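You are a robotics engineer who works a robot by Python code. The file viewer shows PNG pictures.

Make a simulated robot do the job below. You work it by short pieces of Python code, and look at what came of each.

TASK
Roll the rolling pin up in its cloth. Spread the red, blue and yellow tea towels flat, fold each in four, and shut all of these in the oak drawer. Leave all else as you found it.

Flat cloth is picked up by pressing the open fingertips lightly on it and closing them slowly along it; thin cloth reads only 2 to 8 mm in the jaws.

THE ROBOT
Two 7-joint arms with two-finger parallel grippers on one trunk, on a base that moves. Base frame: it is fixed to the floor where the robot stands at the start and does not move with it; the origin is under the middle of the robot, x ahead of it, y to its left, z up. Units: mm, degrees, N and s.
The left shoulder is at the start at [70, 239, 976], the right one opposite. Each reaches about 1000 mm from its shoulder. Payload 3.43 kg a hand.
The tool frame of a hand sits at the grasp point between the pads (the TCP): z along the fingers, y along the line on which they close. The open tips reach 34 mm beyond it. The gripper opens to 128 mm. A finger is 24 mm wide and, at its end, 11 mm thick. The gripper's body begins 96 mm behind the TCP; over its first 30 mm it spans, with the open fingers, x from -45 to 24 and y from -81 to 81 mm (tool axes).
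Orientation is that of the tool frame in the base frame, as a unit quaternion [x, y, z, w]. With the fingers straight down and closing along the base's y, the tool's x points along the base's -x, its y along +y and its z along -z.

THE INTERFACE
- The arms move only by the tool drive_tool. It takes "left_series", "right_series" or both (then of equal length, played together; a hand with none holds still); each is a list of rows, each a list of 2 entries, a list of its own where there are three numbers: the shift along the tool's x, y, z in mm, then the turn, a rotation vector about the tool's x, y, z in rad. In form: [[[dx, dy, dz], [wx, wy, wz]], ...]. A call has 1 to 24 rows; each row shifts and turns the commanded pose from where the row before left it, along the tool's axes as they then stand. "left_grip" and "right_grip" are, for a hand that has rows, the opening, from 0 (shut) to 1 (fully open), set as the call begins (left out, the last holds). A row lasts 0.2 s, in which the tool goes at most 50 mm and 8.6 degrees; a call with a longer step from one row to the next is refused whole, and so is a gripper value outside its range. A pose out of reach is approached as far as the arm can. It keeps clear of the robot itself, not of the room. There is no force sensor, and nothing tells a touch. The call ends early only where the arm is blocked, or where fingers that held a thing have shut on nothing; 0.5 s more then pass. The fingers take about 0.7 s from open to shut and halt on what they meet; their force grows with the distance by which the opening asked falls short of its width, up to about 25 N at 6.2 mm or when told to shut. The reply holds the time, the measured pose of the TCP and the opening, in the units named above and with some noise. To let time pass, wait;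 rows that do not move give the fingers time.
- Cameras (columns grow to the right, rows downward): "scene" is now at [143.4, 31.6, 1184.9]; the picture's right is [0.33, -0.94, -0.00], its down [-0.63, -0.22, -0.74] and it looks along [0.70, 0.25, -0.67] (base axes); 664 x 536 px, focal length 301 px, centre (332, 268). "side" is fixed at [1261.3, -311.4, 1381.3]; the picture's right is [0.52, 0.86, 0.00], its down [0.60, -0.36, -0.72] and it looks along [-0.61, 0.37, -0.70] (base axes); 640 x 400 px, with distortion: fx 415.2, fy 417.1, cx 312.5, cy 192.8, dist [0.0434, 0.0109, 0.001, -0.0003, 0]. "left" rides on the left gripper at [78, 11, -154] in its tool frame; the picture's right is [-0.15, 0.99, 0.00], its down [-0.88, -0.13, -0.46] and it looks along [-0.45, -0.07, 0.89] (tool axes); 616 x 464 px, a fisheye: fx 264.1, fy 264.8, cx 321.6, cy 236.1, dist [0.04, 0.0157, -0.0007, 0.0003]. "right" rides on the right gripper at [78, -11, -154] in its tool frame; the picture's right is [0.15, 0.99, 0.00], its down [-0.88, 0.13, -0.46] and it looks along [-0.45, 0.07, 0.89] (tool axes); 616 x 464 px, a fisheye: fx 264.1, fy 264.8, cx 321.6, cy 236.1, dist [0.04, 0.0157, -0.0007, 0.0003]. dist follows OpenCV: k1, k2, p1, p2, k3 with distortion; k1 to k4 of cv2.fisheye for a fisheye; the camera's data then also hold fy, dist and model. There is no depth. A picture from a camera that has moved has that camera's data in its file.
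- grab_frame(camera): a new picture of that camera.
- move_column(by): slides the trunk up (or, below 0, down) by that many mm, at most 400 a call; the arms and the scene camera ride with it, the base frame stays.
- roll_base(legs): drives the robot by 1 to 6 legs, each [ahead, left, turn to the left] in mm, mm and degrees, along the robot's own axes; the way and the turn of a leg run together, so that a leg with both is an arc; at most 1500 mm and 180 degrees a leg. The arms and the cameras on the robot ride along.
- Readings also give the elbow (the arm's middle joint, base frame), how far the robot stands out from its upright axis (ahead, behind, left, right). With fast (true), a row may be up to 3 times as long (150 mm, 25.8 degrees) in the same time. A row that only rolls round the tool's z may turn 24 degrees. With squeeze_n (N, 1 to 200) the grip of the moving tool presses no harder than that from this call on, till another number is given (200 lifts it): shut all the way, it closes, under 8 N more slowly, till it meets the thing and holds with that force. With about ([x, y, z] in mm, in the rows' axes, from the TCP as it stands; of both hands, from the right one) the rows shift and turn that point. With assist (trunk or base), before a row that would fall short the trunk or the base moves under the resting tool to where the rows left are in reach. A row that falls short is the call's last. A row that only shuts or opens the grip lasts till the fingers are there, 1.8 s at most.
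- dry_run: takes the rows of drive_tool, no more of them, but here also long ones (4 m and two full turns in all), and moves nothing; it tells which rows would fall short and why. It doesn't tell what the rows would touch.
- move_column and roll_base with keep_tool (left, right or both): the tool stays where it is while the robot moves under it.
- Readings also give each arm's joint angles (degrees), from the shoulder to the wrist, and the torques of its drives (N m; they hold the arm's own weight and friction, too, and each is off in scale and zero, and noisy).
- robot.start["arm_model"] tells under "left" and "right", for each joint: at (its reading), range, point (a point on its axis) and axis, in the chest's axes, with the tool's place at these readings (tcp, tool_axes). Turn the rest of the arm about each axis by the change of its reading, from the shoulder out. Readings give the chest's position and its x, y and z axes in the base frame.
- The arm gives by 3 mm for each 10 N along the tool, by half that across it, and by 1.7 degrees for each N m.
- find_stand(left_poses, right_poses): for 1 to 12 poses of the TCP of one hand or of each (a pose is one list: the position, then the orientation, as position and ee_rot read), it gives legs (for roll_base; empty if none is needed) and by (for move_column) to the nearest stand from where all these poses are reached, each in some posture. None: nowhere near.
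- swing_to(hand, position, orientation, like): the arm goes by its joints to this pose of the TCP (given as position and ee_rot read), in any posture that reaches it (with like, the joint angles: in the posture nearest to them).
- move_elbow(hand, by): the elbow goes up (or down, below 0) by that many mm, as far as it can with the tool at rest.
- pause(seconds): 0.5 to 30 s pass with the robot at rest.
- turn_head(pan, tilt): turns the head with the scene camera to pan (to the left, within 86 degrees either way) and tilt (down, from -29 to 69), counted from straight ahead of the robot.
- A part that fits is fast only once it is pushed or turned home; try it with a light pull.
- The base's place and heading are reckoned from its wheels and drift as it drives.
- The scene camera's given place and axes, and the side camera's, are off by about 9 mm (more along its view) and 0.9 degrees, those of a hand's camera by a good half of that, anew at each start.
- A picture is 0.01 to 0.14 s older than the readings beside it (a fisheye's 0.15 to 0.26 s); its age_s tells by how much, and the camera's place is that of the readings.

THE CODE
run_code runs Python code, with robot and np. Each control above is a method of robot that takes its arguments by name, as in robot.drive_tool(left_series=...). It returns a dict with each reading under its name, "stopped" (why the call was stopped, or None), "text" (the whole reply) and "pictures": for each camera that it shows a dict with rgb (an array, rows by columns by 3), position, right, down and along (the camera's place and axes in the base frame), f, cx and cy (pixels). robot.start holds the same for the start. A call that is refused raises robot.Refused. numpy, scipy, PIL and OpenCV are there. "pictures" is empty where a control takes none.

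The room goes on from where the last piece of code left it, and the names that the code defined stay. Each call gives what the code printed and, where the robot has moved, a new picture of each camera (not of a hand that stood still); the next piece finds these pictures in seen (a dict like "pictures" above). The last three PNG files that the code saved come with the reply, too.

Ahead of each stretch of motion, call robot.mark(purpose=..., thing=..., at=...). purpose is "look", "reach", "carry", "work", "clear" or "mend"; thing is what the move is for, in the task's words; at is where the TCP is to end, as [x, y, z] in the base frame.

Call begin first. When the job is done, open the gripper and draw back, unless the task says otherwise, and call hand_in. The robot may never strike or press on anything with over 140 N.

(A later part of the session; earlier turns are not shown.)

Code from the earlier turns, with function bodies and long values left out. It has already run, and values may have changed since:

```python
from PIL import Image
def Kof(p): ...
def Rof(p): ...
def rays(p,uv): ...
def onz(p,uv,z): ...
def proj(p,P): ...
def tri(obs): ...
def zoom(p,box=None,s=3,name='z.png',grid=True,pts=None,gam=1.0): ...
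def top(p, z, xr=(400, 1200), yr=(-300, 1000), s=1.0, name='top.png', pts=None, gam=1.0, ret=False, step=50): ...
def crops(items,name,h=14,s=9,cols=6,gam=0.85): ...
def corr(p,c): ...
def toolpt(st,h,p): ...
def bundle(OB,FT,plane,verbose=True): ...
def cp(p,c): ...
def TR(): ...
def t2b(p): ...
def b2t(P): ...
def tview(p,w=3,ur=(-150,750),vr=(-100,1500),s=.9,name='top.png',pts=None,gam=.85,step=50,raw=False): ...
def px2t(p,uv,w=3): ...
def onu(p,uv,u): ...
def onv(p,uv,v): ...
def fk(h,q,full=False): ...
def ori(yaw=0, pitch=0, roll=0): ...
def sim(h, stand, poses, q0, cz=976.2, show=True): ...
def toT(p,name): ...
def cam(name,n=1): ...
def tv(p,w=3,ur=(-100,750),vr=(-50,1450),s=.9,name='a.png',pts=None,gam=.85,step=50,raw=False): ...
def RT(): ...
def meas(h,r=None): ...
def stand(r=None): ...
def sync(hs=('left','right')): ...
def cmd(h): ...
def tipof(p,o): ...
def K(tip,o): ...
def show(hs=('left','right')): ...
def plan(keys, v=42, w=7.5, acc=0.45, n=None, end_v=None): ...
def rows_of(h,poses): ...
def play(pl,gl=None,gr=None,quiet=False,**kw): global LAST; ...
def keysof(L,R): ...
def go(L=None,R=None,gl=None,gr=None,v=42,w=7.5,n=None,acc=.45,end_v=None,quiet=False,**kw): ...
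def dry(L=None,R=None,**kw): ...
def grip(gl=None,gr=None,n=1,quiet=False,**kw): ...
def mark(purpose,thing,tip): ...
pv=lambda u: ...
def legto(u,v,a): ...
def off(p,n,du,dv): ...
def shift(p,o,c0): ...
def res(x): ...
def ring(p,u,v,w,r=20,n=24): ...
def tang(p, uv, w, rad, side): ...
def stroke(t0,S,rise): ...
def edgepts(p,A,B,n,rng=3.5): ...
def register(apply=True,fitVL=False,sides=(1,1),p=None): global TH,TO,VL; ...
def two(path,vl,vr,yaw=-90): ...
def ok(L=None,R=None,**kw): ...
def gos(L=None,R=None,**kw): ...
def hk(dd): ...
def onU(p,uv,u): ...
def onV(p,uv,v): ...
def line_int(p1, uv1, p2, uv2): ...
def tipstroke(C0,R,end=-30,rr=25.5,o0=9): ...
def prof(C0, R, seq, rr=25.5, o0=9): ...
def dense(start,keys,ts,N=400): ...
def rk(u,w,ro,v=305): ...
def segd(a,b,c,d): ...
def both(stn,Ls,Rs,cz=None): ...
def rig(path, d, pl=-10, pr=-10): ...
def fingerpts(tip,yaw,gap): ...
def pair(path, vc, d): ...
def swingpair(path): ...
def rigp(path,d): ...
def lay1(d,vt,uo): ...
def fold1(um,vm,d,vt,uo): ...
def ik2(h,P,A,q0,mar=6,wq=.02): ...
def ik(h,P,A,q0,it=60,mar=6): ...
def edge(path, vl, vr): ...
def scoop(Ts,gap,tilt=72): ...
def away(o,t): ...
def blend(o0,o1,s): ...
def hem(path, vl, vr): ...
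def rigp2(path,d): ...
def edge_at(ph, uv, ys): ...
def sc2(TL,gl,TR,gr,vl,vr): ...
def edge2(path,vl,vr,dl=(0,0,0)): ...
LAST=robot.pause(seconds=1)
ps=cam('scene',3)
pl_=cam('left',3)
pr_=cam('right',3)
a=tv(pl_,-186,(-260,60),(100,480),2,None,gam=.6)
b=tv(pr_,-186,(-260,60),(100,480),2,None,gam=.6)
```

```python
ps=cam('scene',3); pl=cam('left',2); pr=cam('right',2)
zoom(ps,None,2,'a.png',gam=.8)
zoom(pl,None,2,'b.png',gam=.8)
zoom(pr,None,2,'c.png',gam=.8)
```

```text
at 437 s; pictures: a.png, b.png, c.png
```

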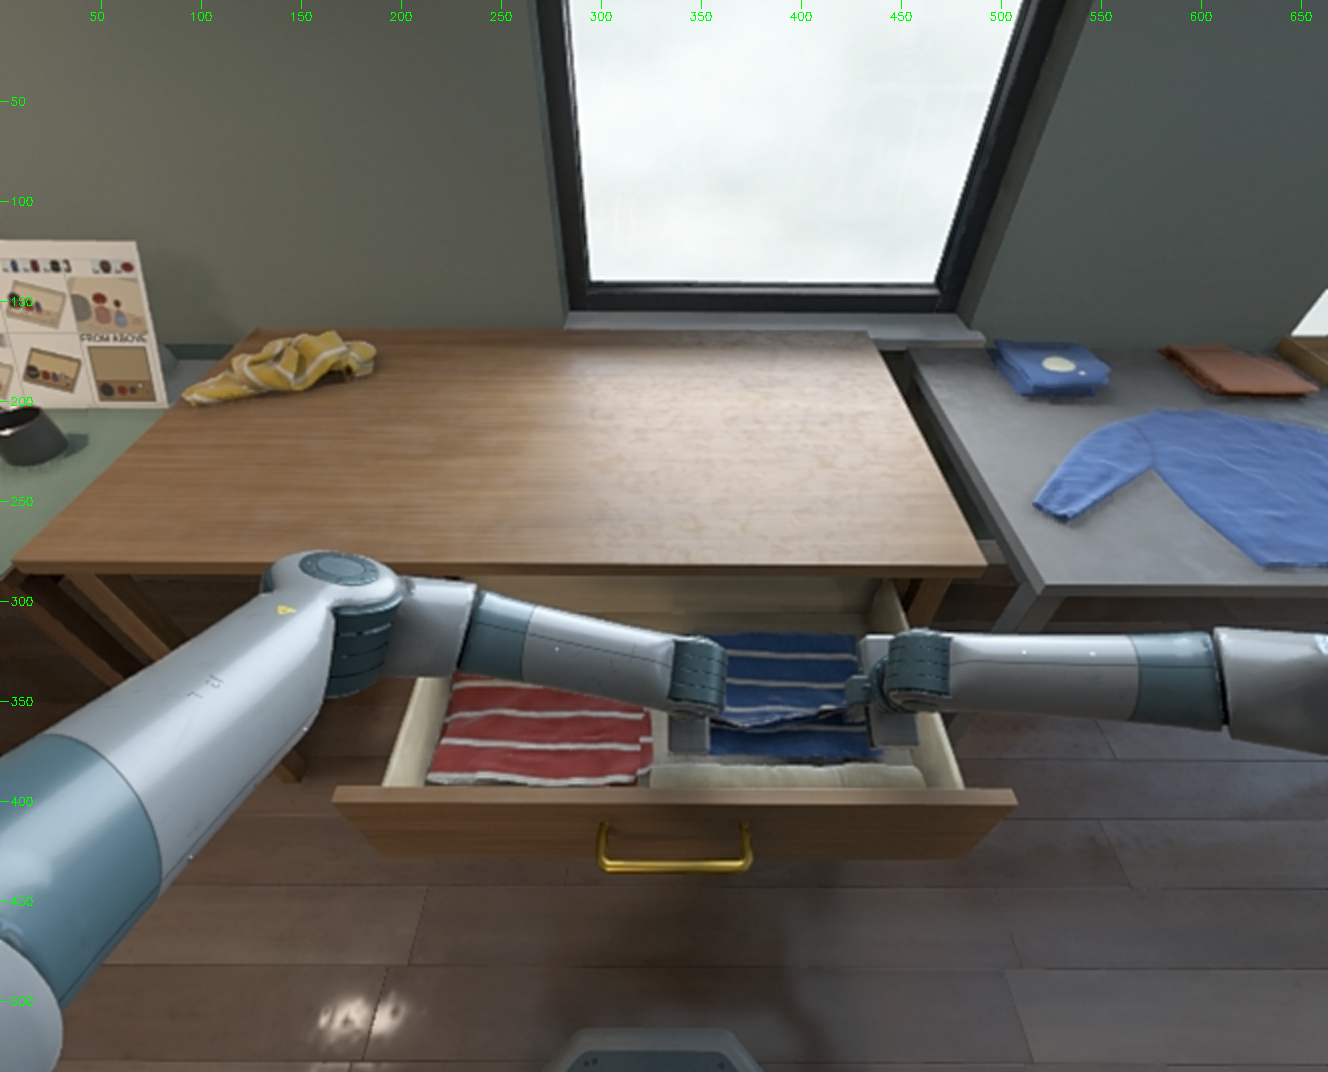

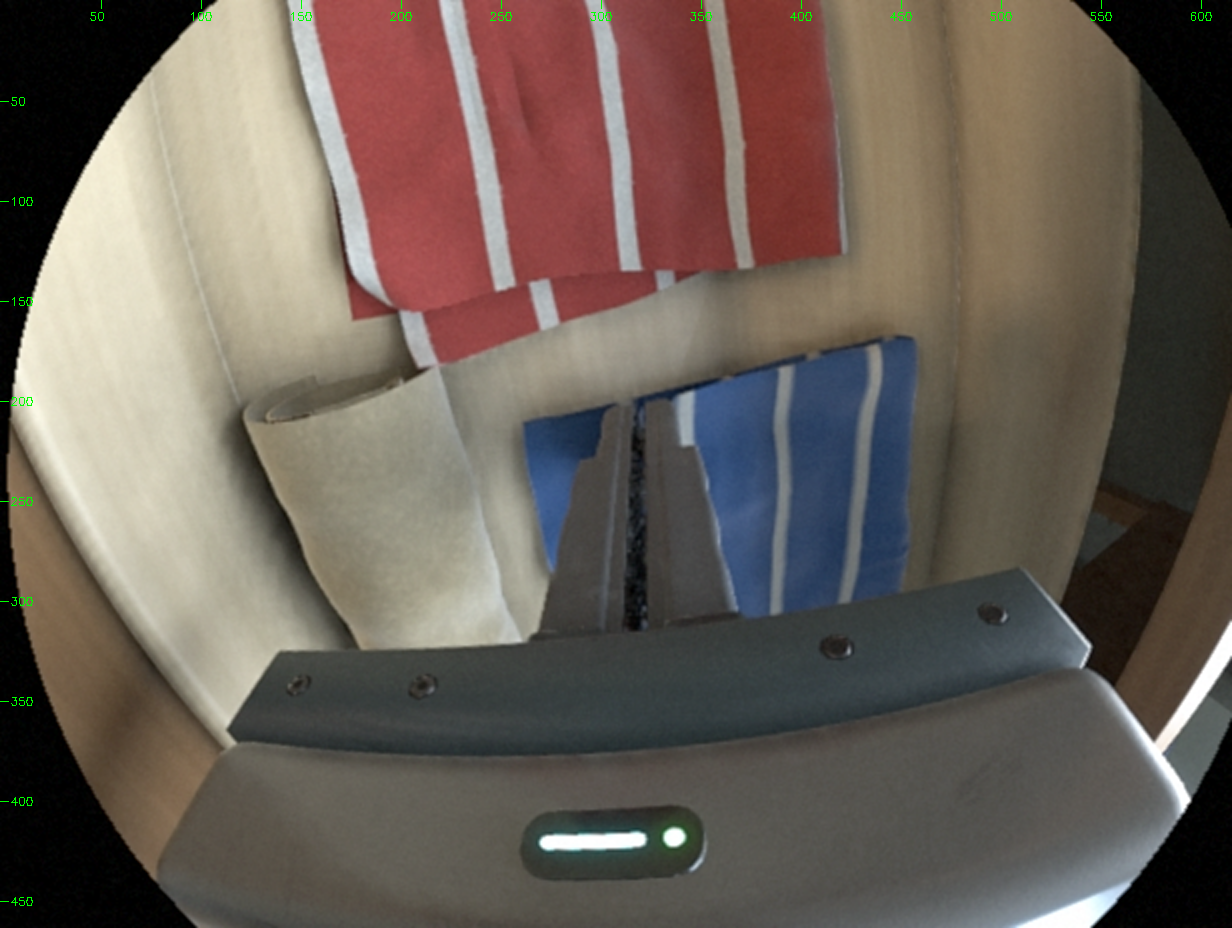

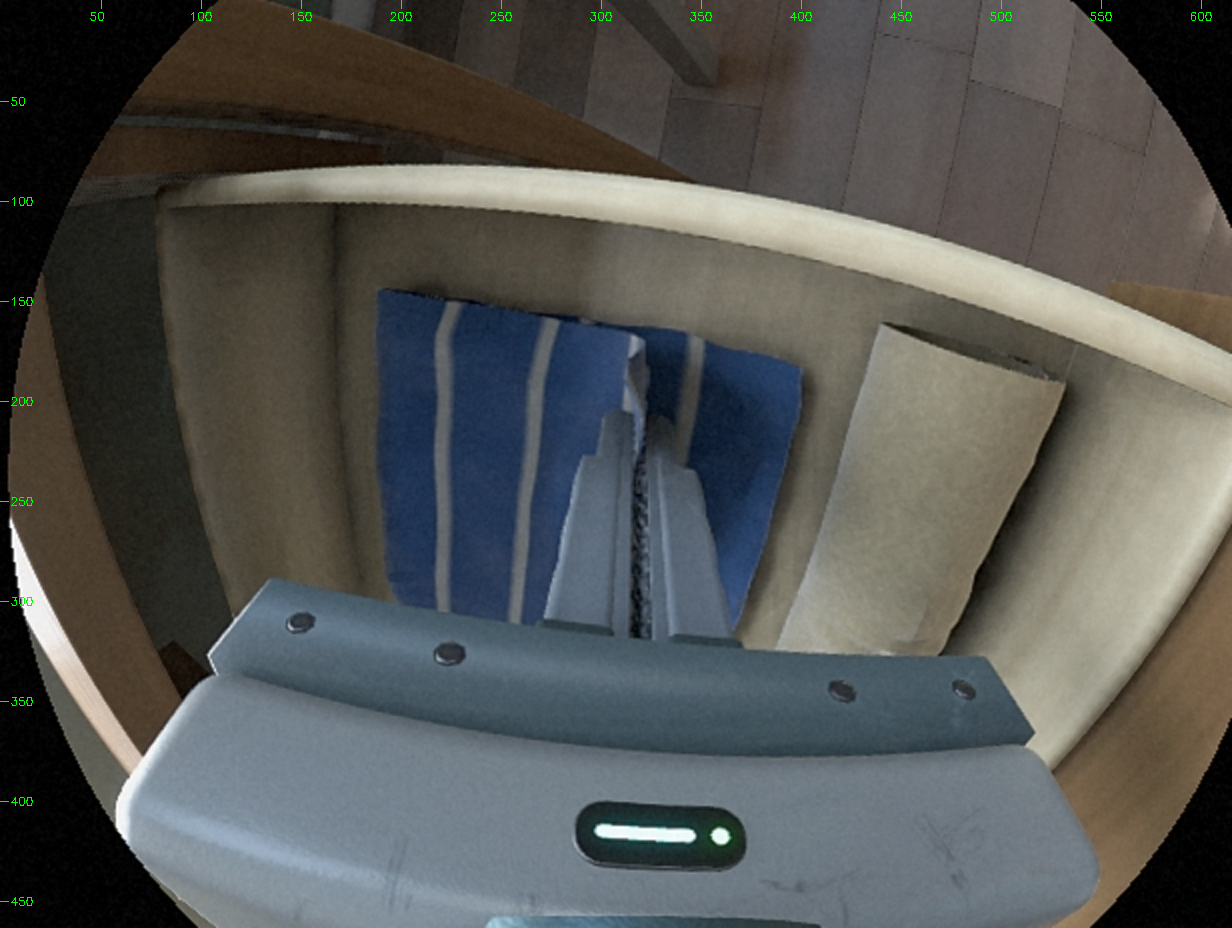

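```python
mark('work','blue tea towel',(-157,428,-169))
gos(L=[K((-157,428,-169),ori(-90,0,20))],R=[K((-143,184,-169),ori(90,0,-20))],v=60)
pl=cam('left',2); pr=cam('right',2)
a=tv(pl,-190,(-260,80),(330,520),2.5,None,step=25); b=tv(pr,-190,(-260,80),(100,290),2.5,None,step=25)
Image.fromarray(np.hstack([a,b])).save('a.png')
```

```text
1 rows
left tip [-155.3  429.  -170.5] err [ 1.6  1.1 -1.5] [-0.1 -0.2  0.2] gap 3.1 q [64, 8, -109, 89, 40, -70, 8] tq [24.97, -3.89, 9.02, 4.75, -0.28, -0.08, 0.06]
right tip [-141.3  184.4 -169.5] err [ 1.6  0.5 -0.5] [-0.1 -0.1  0. ] gap 2.8 q [63, 47, -107, 102, 37, -54, -11] tq [21.26, 5.38, 8.64, 2.23, -0.46, 0.45, 0.02]
stand [-728.3  470.8   -0.1] chest [-135.0, -80.1, 1220.2] t 437.6
at 438 s; pictures: scene, right, left, side, a.png
```

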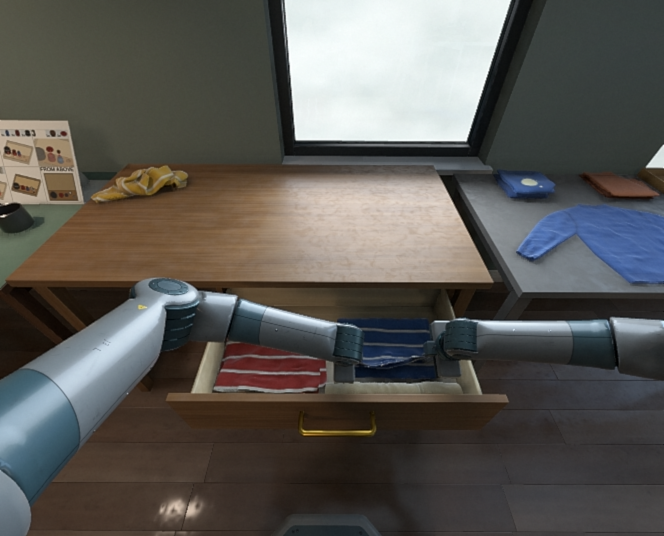

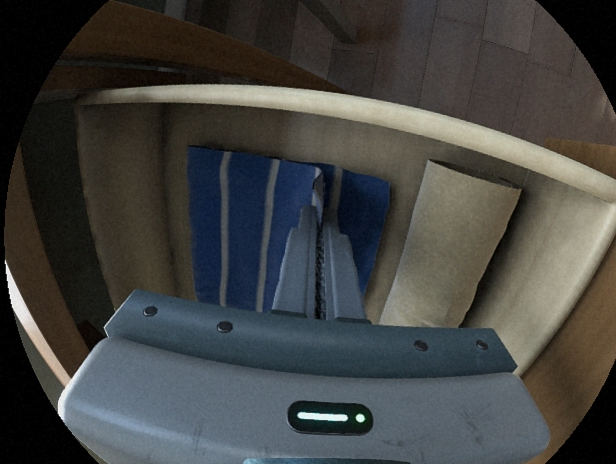

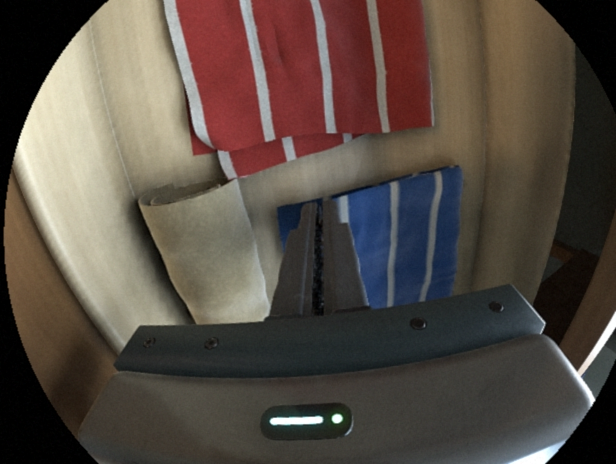

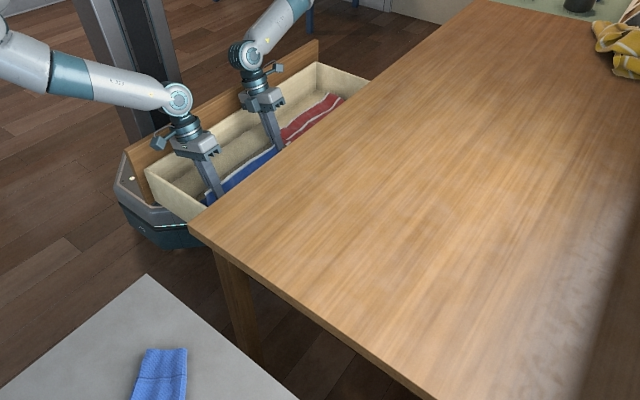

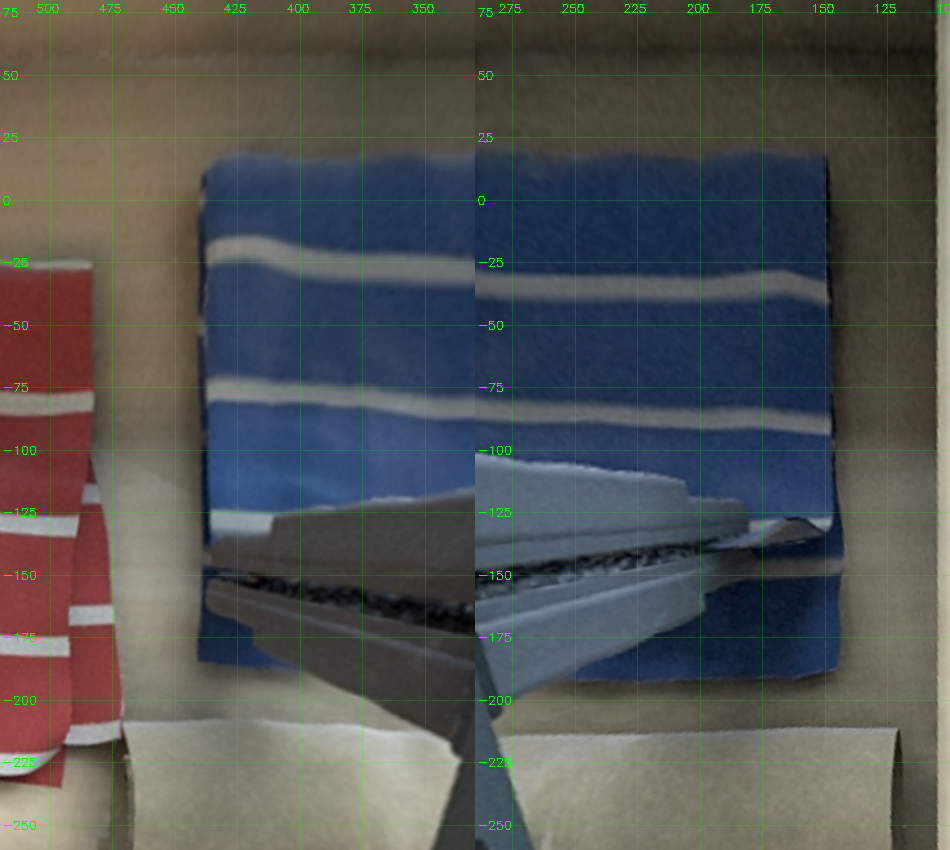

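```python
mark('clear','blue tea towel',(-185,428,60))
grip(gl=26,gr=26,squeeze_n=200,quiet=True)
Ls=[K((-165,428,-158),ori(-90,0,20)),K((-184,428,-139),ori(-90,0,18)),K((-195,428,-90),ori(-90,0,12)),K((-195,428,-20),ori(-90,0,6))]
Rs=[K((-152,184,-158),ori(90,0,-20)),K((-171,184,-139),ori(90,0,-18)),K((-188,184,-90),ori(90,0,-12)),K((-195,184,-20),ori(90,0,-6))]
gos(L=Ls,R=Rs,v=150)
ps=cam('scene',3); pl=cam('left',2); pr=cam('right',2)
a=tv(pl,-190,(-300,80),(250,620),1.8,None,step=25); b=tv(pr,-190,(-300,80),(100,400),1.8,None,step=25)
Image.fromarray(np.hstack([a,b])).save('a.png')
tv(ps,-190,(-300,80),(80,820),1.6,'b.png',step=50)
```

```text
Traceback (most recent call last):
  File "code166", line 5, in <module>
    gos(L=Ls,R=Rs,v=150)
    ~~~^^^^^^^^^^^^^^^^^
  File "code40", line 10, in gos
    go(L,R,**kw)
    ~~^^^^^^^^^^
  File "code10", line 104, in go
    play(plan(keysof(L,R),v,w,acc,n,end_v),gl,gr,quiet,**kw)
    ~~~~^^^^^^^^^^^^^^^^^^^^^^^^^^^^^^^^^^^^^^^^^^^^^^^^^^^^
  File "code10", line 93, in play
    LAST=robot.drive_tool(**args,**kw)
Refused: row 3 steps farther than a row can; nothing moved
at 438 s; pictures: scene, right, left, side
```

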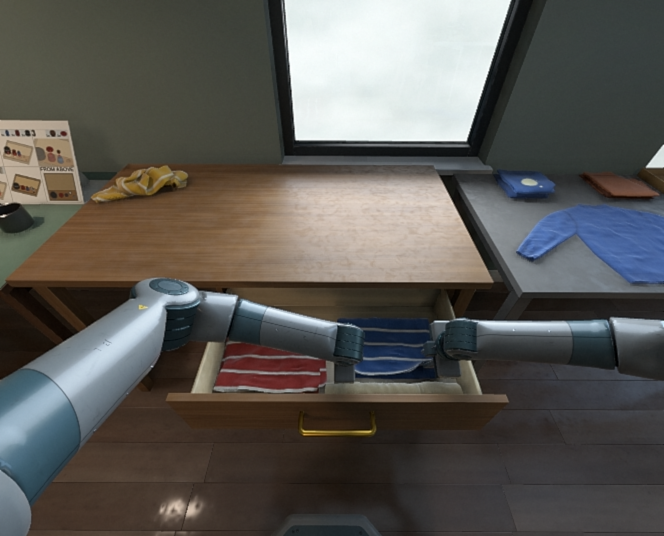

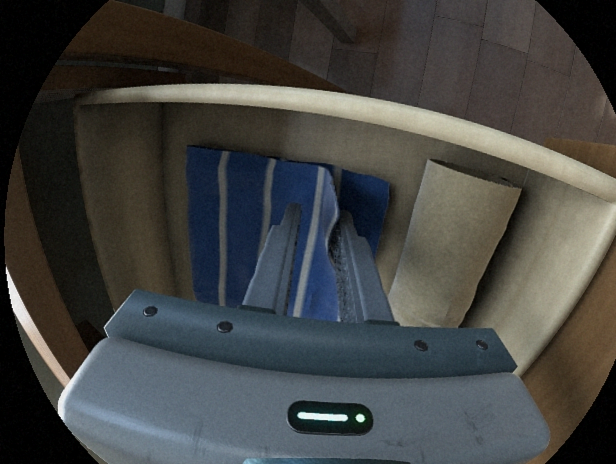

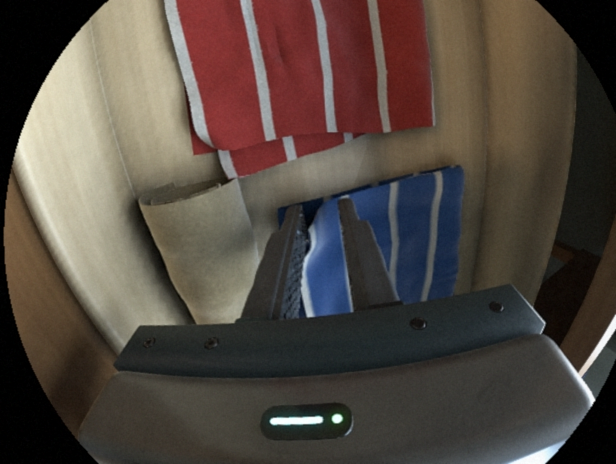

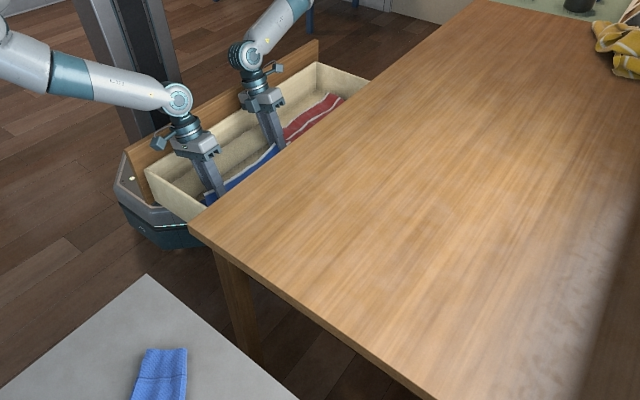

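```python
gos(L=Ls,R=Rs,v=30,acc=.35)
ps=cam('scene',3); pl=cam('left',2); pr=cam('right',2)
a=tv(pl,-190,(-300,80),(250,620),1.8,None,step=25); b=tv(pr,-190,(-300,80),(100,400),1.8,None,step=25)
Image.fromarray(np.hstack([a,b])).save('a.png')
tv(ps,-190,(-300,80),(80,820),1.6,'b.png',step=50)
```

```text
8 rows
left tip [-193.7  428.5  -20.9] err [ 1.3  0.4 -0.9] [ 0.1 -0.1  0.2] gap 26.0 q [76, 11, -100, 101, 68, -81, 4] tq [25.69, -3.2, 9.53, 3.34, -0.21, -0.05, 0.18]
right tip [-193.6  184.5  -21.2] err [ 1.5  0.2 -1.2] [ 0.4  0.1 -0.1] gap 25.8 q [80, 53, -105, 116, 68, -70, -22] tq [20.75, 2.35, 9.15, 1.24, -0.36, 0.33, 0.0]
stand [-728.3  470.8   -0.1] chest [-134.9, -80.1, 1219.5] t 440.8
at 441 s; pictures: scene, right, left, side, a.png, b.png
```

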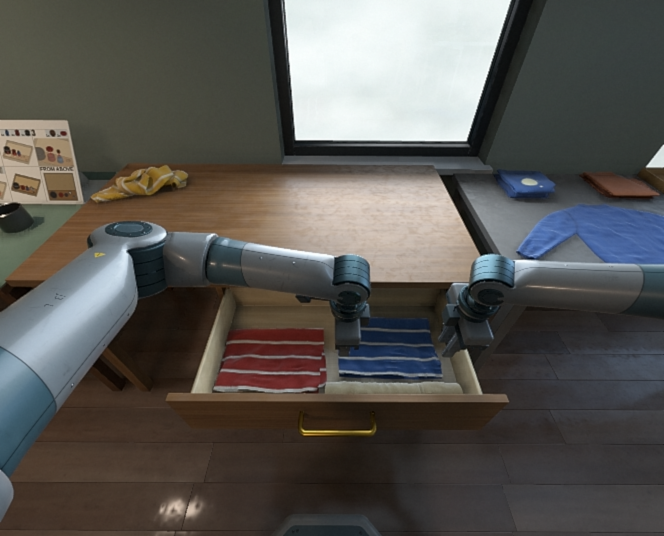

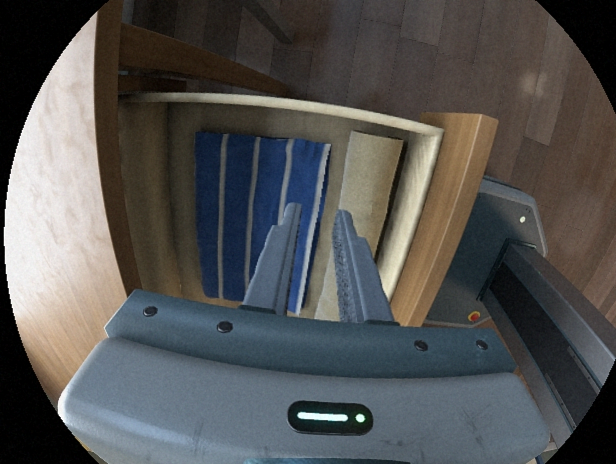

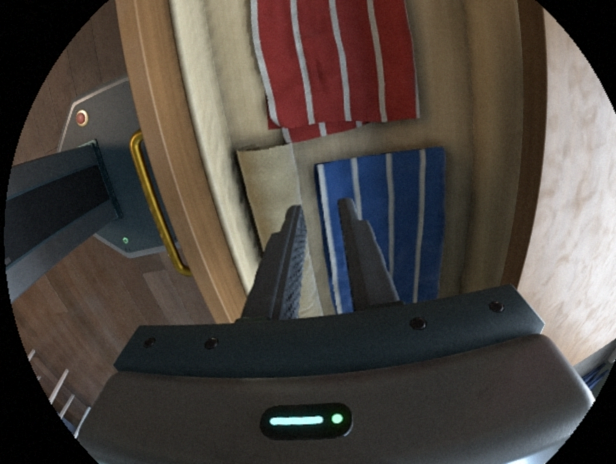

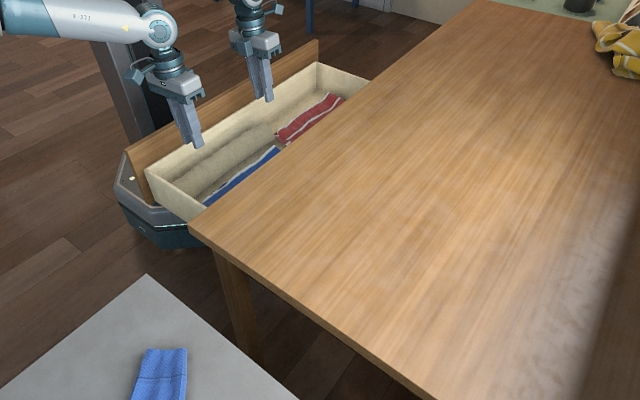

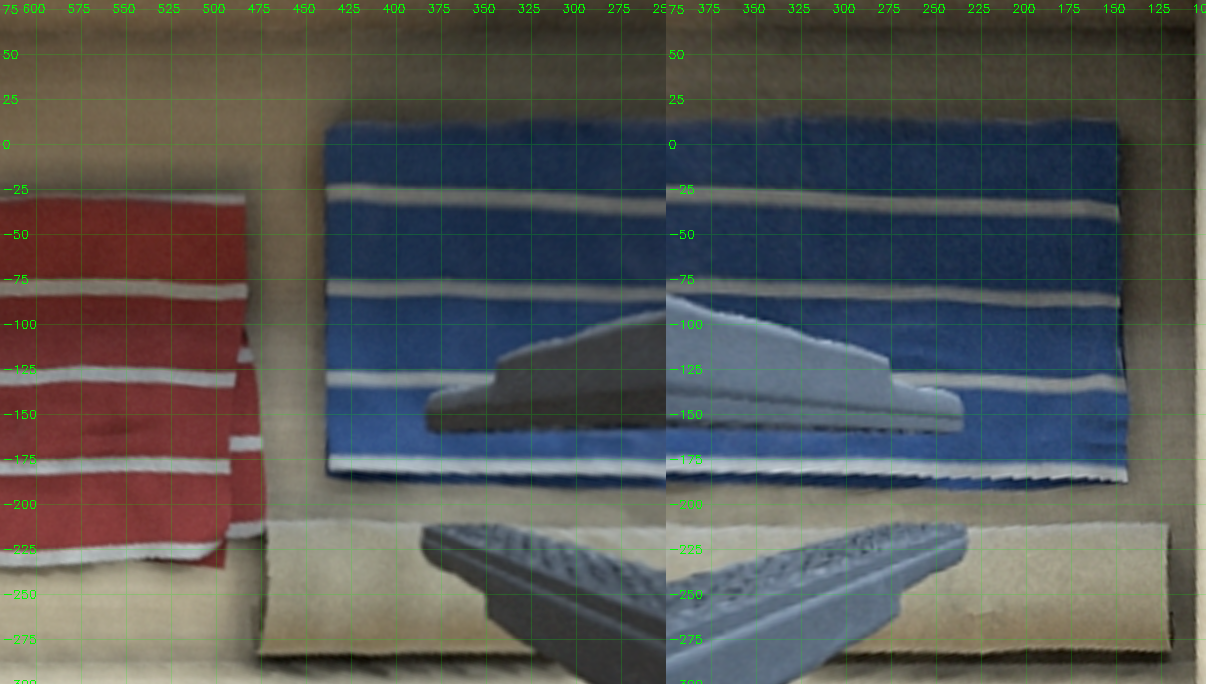

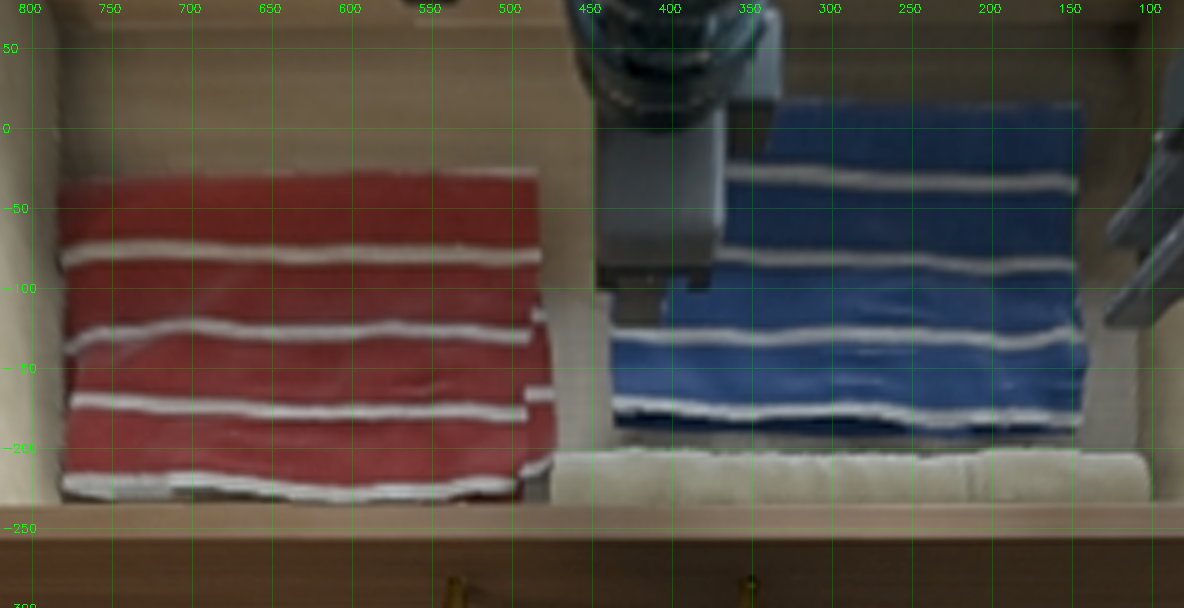

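```python
ps=cam('scene',6); pd=cam('side',6)
zoom(ps,(70,140,210,220),9,'a.png',gam=.9)
zoom(pd,(560,0,640,100),9,'b.png',gam=.9)
YS0=ps
print(LAST['text'])
```

```text
time_s: 440.8
left_position: [366.4, 77.3, 811.2]
left_ee_rot: [0.559, 0.827, 0.045, 0.029]
left_finger_gap: 26.0
left_joint angles: [75.9, 11.2, -99.6, 101.2, 67.5, -81.3, 3.5]
left_joint torques: [25.69, -3.2, 9.53, 3.34, -0.21, -0.05, 0.18]
left_elbow: [200.0, 369.0, 1111.0]
right_position: [457.0, -149.5, 810.9]
right_ee_rot: [0.826, -0.561, 0.026, -0.045]
right_finger_gap: 25.8
right_joint angles: [79.5, 53.3, -105.0, 116.3, 67.5, -69.5, -21.5]
right_joint torques: [20.75, 2.35, 9.15, 1.24, -0.36, 0.33, 0.0]
right_elbow: [389.0, -477.0, 1161.0]
left joints allow a turn about the tool's z of: [180.0, -190.0]
right joints allow a turn about the tool's z of: [200.0, -160.0]
trunk travel left (down, up): [-700.0, 240.0]
robot x, y, heading: [-142.6, -79.9, 21.6]
stands out: [580.0, 300.0, 350.0, 640.0]
chest position: [-134.9, -80.1, 1219.5]
chest axes: [[0.9287, 0.3708, -0.0041], [-0.3708, 0.9287, 0.0013], [0.0043, 0.0003, 1.0]]
head pan, tilt: [0.1, 45.1]
at 441 s; pictures: a.png, b.png
```

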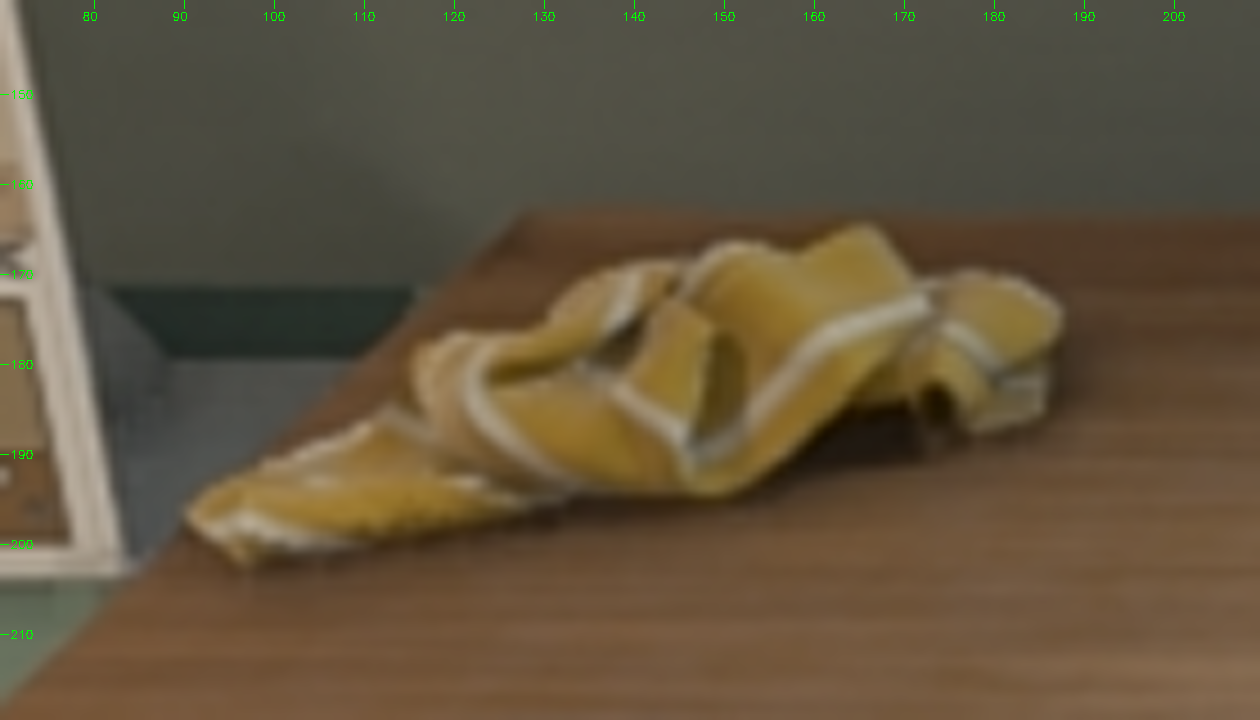

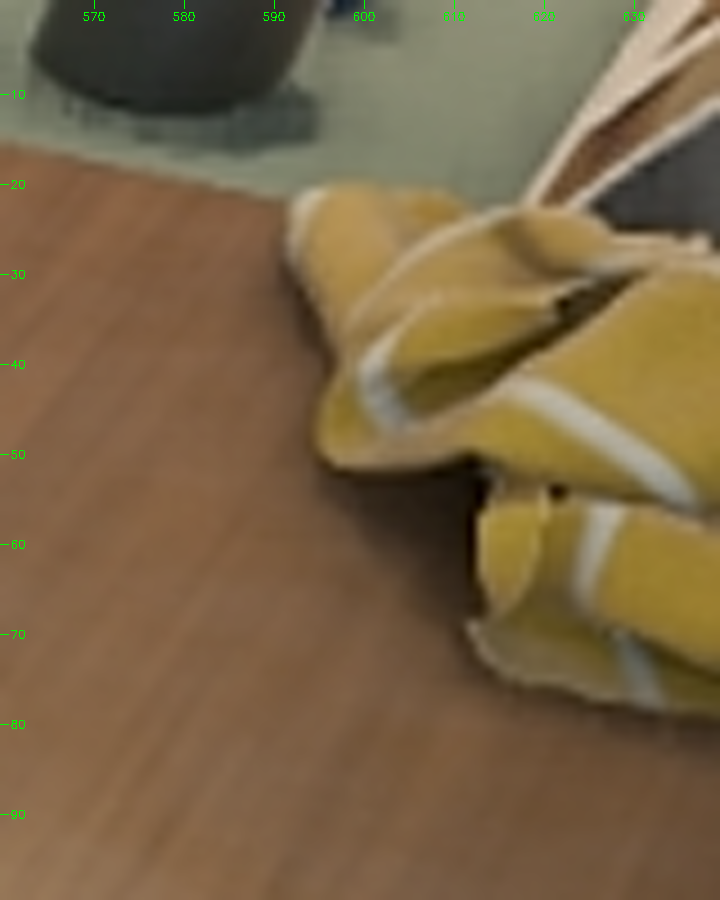

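```python
for k,v in list(globals().items()):
    if isinstance(v,dict) and 'rgb' in v and 'position' in v:
        try:
            uv=proj(v,np.array([[505,1150,20.]]))[0]
            print(k,v['rgb'].shape,np.round(v['position']),uv.round(0), round(np.linalg.norm(np.array(v['position'])-[505,1150,20])))
        except Exception as e: print(k,e)
```

```text
s (536, 664, 3) [-312.  627.  521.] [161. 198.] 1092
S (536, 664, 3) [ 143.   32. 1185.] [118. 357.] 1655
D (400, 640, 3) [1261. -311. 1381.] [496. 193.] 2136
Rr (464, 616, 3) [ 603. -172. 1149.] [564. 157.] 1741
Lf (464, 616, 3) [ 581.  313. 1180.] [499.  83.] 1432
S1 (536, 664, 3) [ 108.   84. 1196.] [290. 328.] 1636
Sc (536, 664, 3) [ 152.   24. 1184.] [112. 360.] 1658
Dc (400, 640, 3) [1261. -317. 1381.] [497. 188.] 2139
S1c (536, 664, 3) [ 119.   83. 1196.] [286. 332.] 1634
DT (400, 640, 3) [ 495. -262.  584.] [624.  53.] 1521
ST (536, 664, 3) [-413.  461.  386.] [ 93. 162.] 1205
s2 (536, 664, 3) [-633.  486.  517.] [161. 150.] 1408
d2 (400, 640, 3) [ 494. -263.  583.] [624.  53.] 1521
l2 (464, 616, 3) [-39. 696. 288.] [ 42. -45.] 758
r2 (464, 616, 3) [188. 132. 352.] [617. 321.] 1116
l (464, 616, 3) [267. 630. 300.] [ 307. -266.] 637
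r_ (464, 616, 3) [110. 482. 420.] [537. -82.] 873
r2_ (464, 616, 3) [-107.  318.   50.] [-116. -183.] 1033
D0 (400, 640, 3) [1261. -316. 1382.] [498. 188.] 2139
ps (536, 664, 3) [-575.  457.  623.] [158. 183.] 1418
pd (400, 640, 3) [ 495. -262.  584.] [624.  53.] 1521
pl_ (464, 616, 3) [-195.  507.    7.] [ 656. -219.] 951
pr_ (464, 616, 3) [-189.  104.   12.] [102. 436.] 1255
pl (464, 616, 3) [-202.  506.  164.] [ 668. -215.] 967
pr (464, 616, 3) [-203.  102.  167.] [ 95. 434.] 1274
YS0 (536, 664, 3) [-575.  457.  623.] [158. 183.] 1418
at 441 s; pictures: none, as the robot has not moved
```

```python
mark('reach','yellow tea towel',(130,960,110))
gos(L=[K((-170,530,110),ori(-70,0,0))],R=[K((-210,184,110),ori(70,0,0))],gl=42,gr=34,v=42,quiet=True)
LAST=robot.roll_base(legs=[legto(-432,900,0)]); sync(); show()
register(sides=(1,1))
print(stand())
ps=cam('scene',6); YS1=ps
uv=proj(ps,np.array([[505,1200,20.]]))[0]; print(uv)
x,y=int(uv[0]),int(uv[1])
zoom(ps,(x-70,y-50,x+70,y+50),9,'a.png',gam=.9)
```

```text
left tip [127.7 950.1 109.6] err [0. 0. 0.] [0. 0. 0.] gap 42.0 q [85, 25, -90, 107, 85, -90, 12] tq [26.69, -1.02, 10.35, 1.52, -0.1, -0.11, 0.04]
right tip [ 84.8 604.5 108.5] err [0. 0. 0.] [0. 0. 0.] gap 33.6 q [91, 55, -98, 120, 87, -83, -5] tq [20.65, -0.28, 10.11, -0.42, -0.18, 0.47, -0.08]
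stand [-427.6  894.6   -0.6] chest [-16.8, 423.7, 1220.8] t 445.7
reg du,dv,dth,dVL [0.49, -3.26, -0.27, 0.0] n 52 10 25 inl 52 7 24
[-427.1  894.3   -0.9]
[230.7 231.1]
at 446 s; pictures: scene, right, left, side, a.png
```

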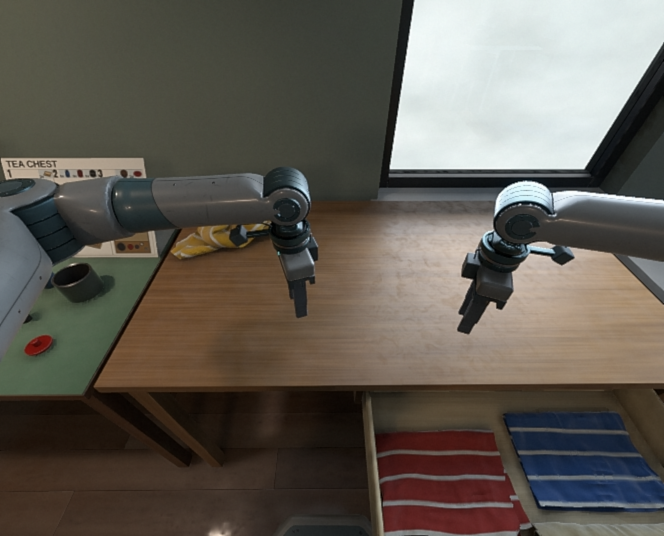

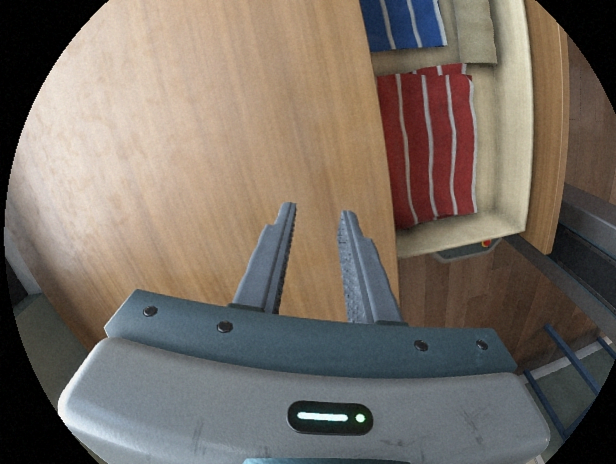

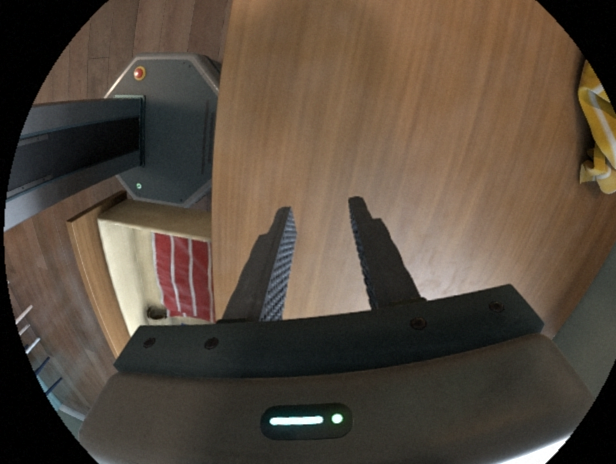

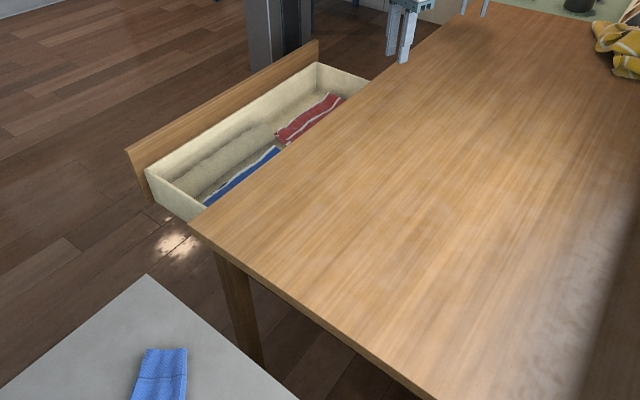

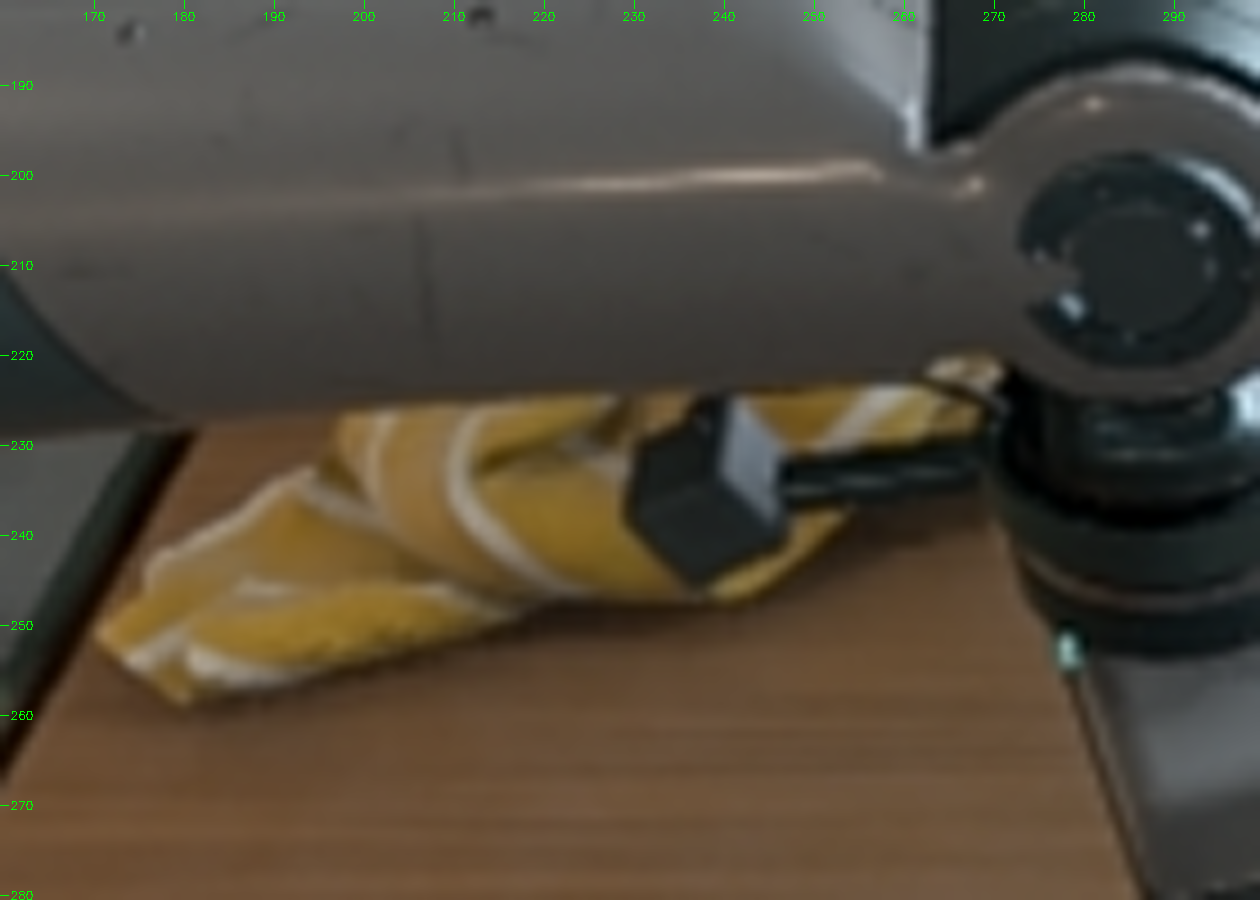

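```python
mark('reach','yellow tea towel',(490,1040,140))
gos(L=[K((300,990,150),ori(-80,0,0)),K((490,1040,140),ori(-90,0,0))],v=44)
pl=cam('left',4); YL1=pl; ps=cam('scene',4); YS2=ps
zoom(pl,(120,0,520,300),3,'a.png',gam=.9)
tv(pl,5,(350,700),(980,1400),2.6,'b.png',step=25)
zoom(ps,(160,180,320,280),8,'c.png',gam=.9)
```

```text
10 rows; left hand would fall short: row 8, 9, 10 (row 8: the arm is stretched; short by 31.0 mm and 2.0 degrees; no clear posture reaches the last pose from here; it does with the base 200.0 mm ahead and 0.0 to the left; with assist the robot looks for a place from which the rows are in reach)
Traceback (most recent call last):
  File "code172", line 2, in <module>
    gos(L=[K((300,990,150),ori(-80,0,0)),K((490,1040,140),ori(-90,0,0))],v=44)
    ~~~^^^^^^^^^^^^^^^^^^^^^^^^^^^^^^^^^^^^^^^^^^^^^^^^^^^^^^^^^^^^^^^^^^^^^^^
  File "code40", line 9, in gos
    if not ok(L,R,**kw): raise RuntimeError('not in reach; nothing moved')
                         ^^^^^^^^^^^^^^^^^^^^^^^^^^^^^^^^^^^^^^^^^^^^^^^^^
RuntimeError: not in reach; nothing moved
at 446 s; pictures: scene, side
```

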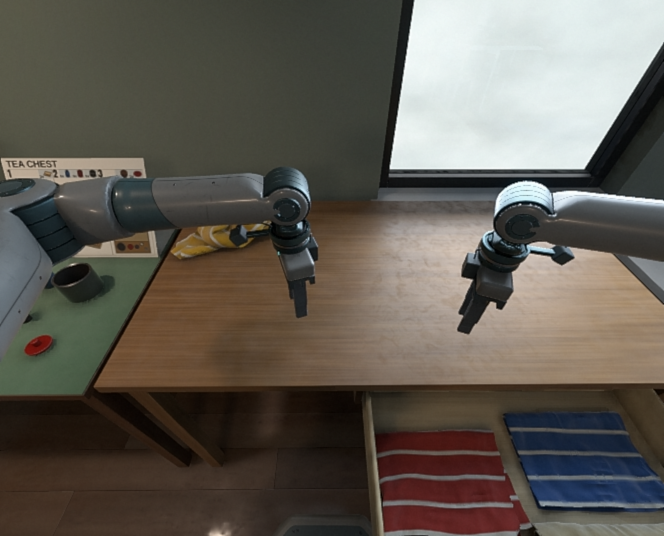

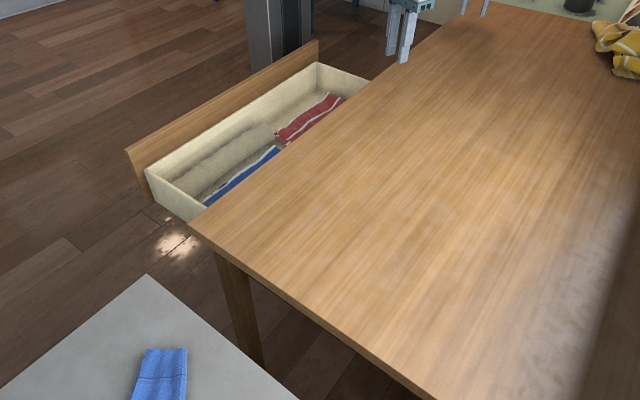

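```python
pl=cam('left',4); pr=cam('right',4); ps=cam('scene',3); pd=cam('side',3)
zoom(pl,(0,30,260,360),4,'a.png',gam=.6)
zoom(pl,(540,40,616,220),6,'b.png',gam=.9)
X,e=tri([(pl,(139,72)),(pr,(486,243))]); print(X,e)
z=X[2]-15
print(onz(pl,[(140,97),(142,168),(220,72),(213,187),(192,55),(135,55),(188,207),(135,200)],z).round(0))
for st in [(-427,894,0),(-300,1000,0),(-330,1000,0),(-350,950,0)]:
    for t in (0,10,20,30):
        o=sim('left',st,[K((505,1046,0),away(ori(-60),t))],LAST['left_joint angles'],LAST['chest position'][2],False)[0]
        print(st,t,o[0].round(0),round(o[1],1))
```

```text
[-501.5 1099.9 -527.1] [0.4 0.4]
[[-503. 1016. -542.]
 [-495.  765. -542.]
 [-213. 1106. -542.]
 [-205.  728. -542.]
 [-315. 1156. -542.]
 [-536. 1160. -542.]
 [-302.  640. -542.]
 [-539.  635. -542.]]
(-427, 894, 0) 0 [ 79.  -1. -90.  10.  86. -69. -48.] 72.0
(-427, 894, 0) 10 [ 78.  -2. -82.  10.  77. -64. -47.] 44.6
(-427, 894, 0) 20 [ 77.  -2. -86.  10.  78. -56. -46.] 17.7
(-427, 894, 0) 30 [ 76.   6. -95.  30.  73. -49. -28.] 0.0
(-300, 1000, 0) 0 [ 78. -10. -85.  10.  81. -79. -40.] 4.7
(-300, 1000, 0) 10 [ 78.   5. -93.  45.  77. -71. -17.] 0.0
(-300, 1000, 0) 20 [ 78.  10. -96.  62.  66. -66.  -2.] 0.0
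(-300, 1000, 0) 30 [ 77.  14. -98.  72.  52. -63.  11.] 0.0
(-330, 1000, 0) 0 [ 78. -10. -83.  10.  79. -76. -40.] 22.8
(-330, 1000, 0) 10 [ 78.  -3. -92.  26.  80. -70. -29.] 0.1
(-330, 1000, 0) 20 [ 78.   7. -96.  51.  70. -64.  -9.] 0.0
(-330, 1000, 0) 30 [ 77.  11. -98.  64.  55. -60.   6.] 0.0
(-350, 950, 0) 0 [ 78.  -6. -82.  10.  78. -76. -44.] 28.3
(-350, 950, 0) 10 [ 78.  -5. -90.  12.  83. -69. -41.] 0.4
(-350, 950, 0) 20 [ 78.   9. -95.  48.  72. -62. -16.] 0.0
(-350, 950, 0) 30 [ 77.  15. -98.  62.  58. -57.  -0.] 0.0
at 446 s; pictures: a.png, b.png
```

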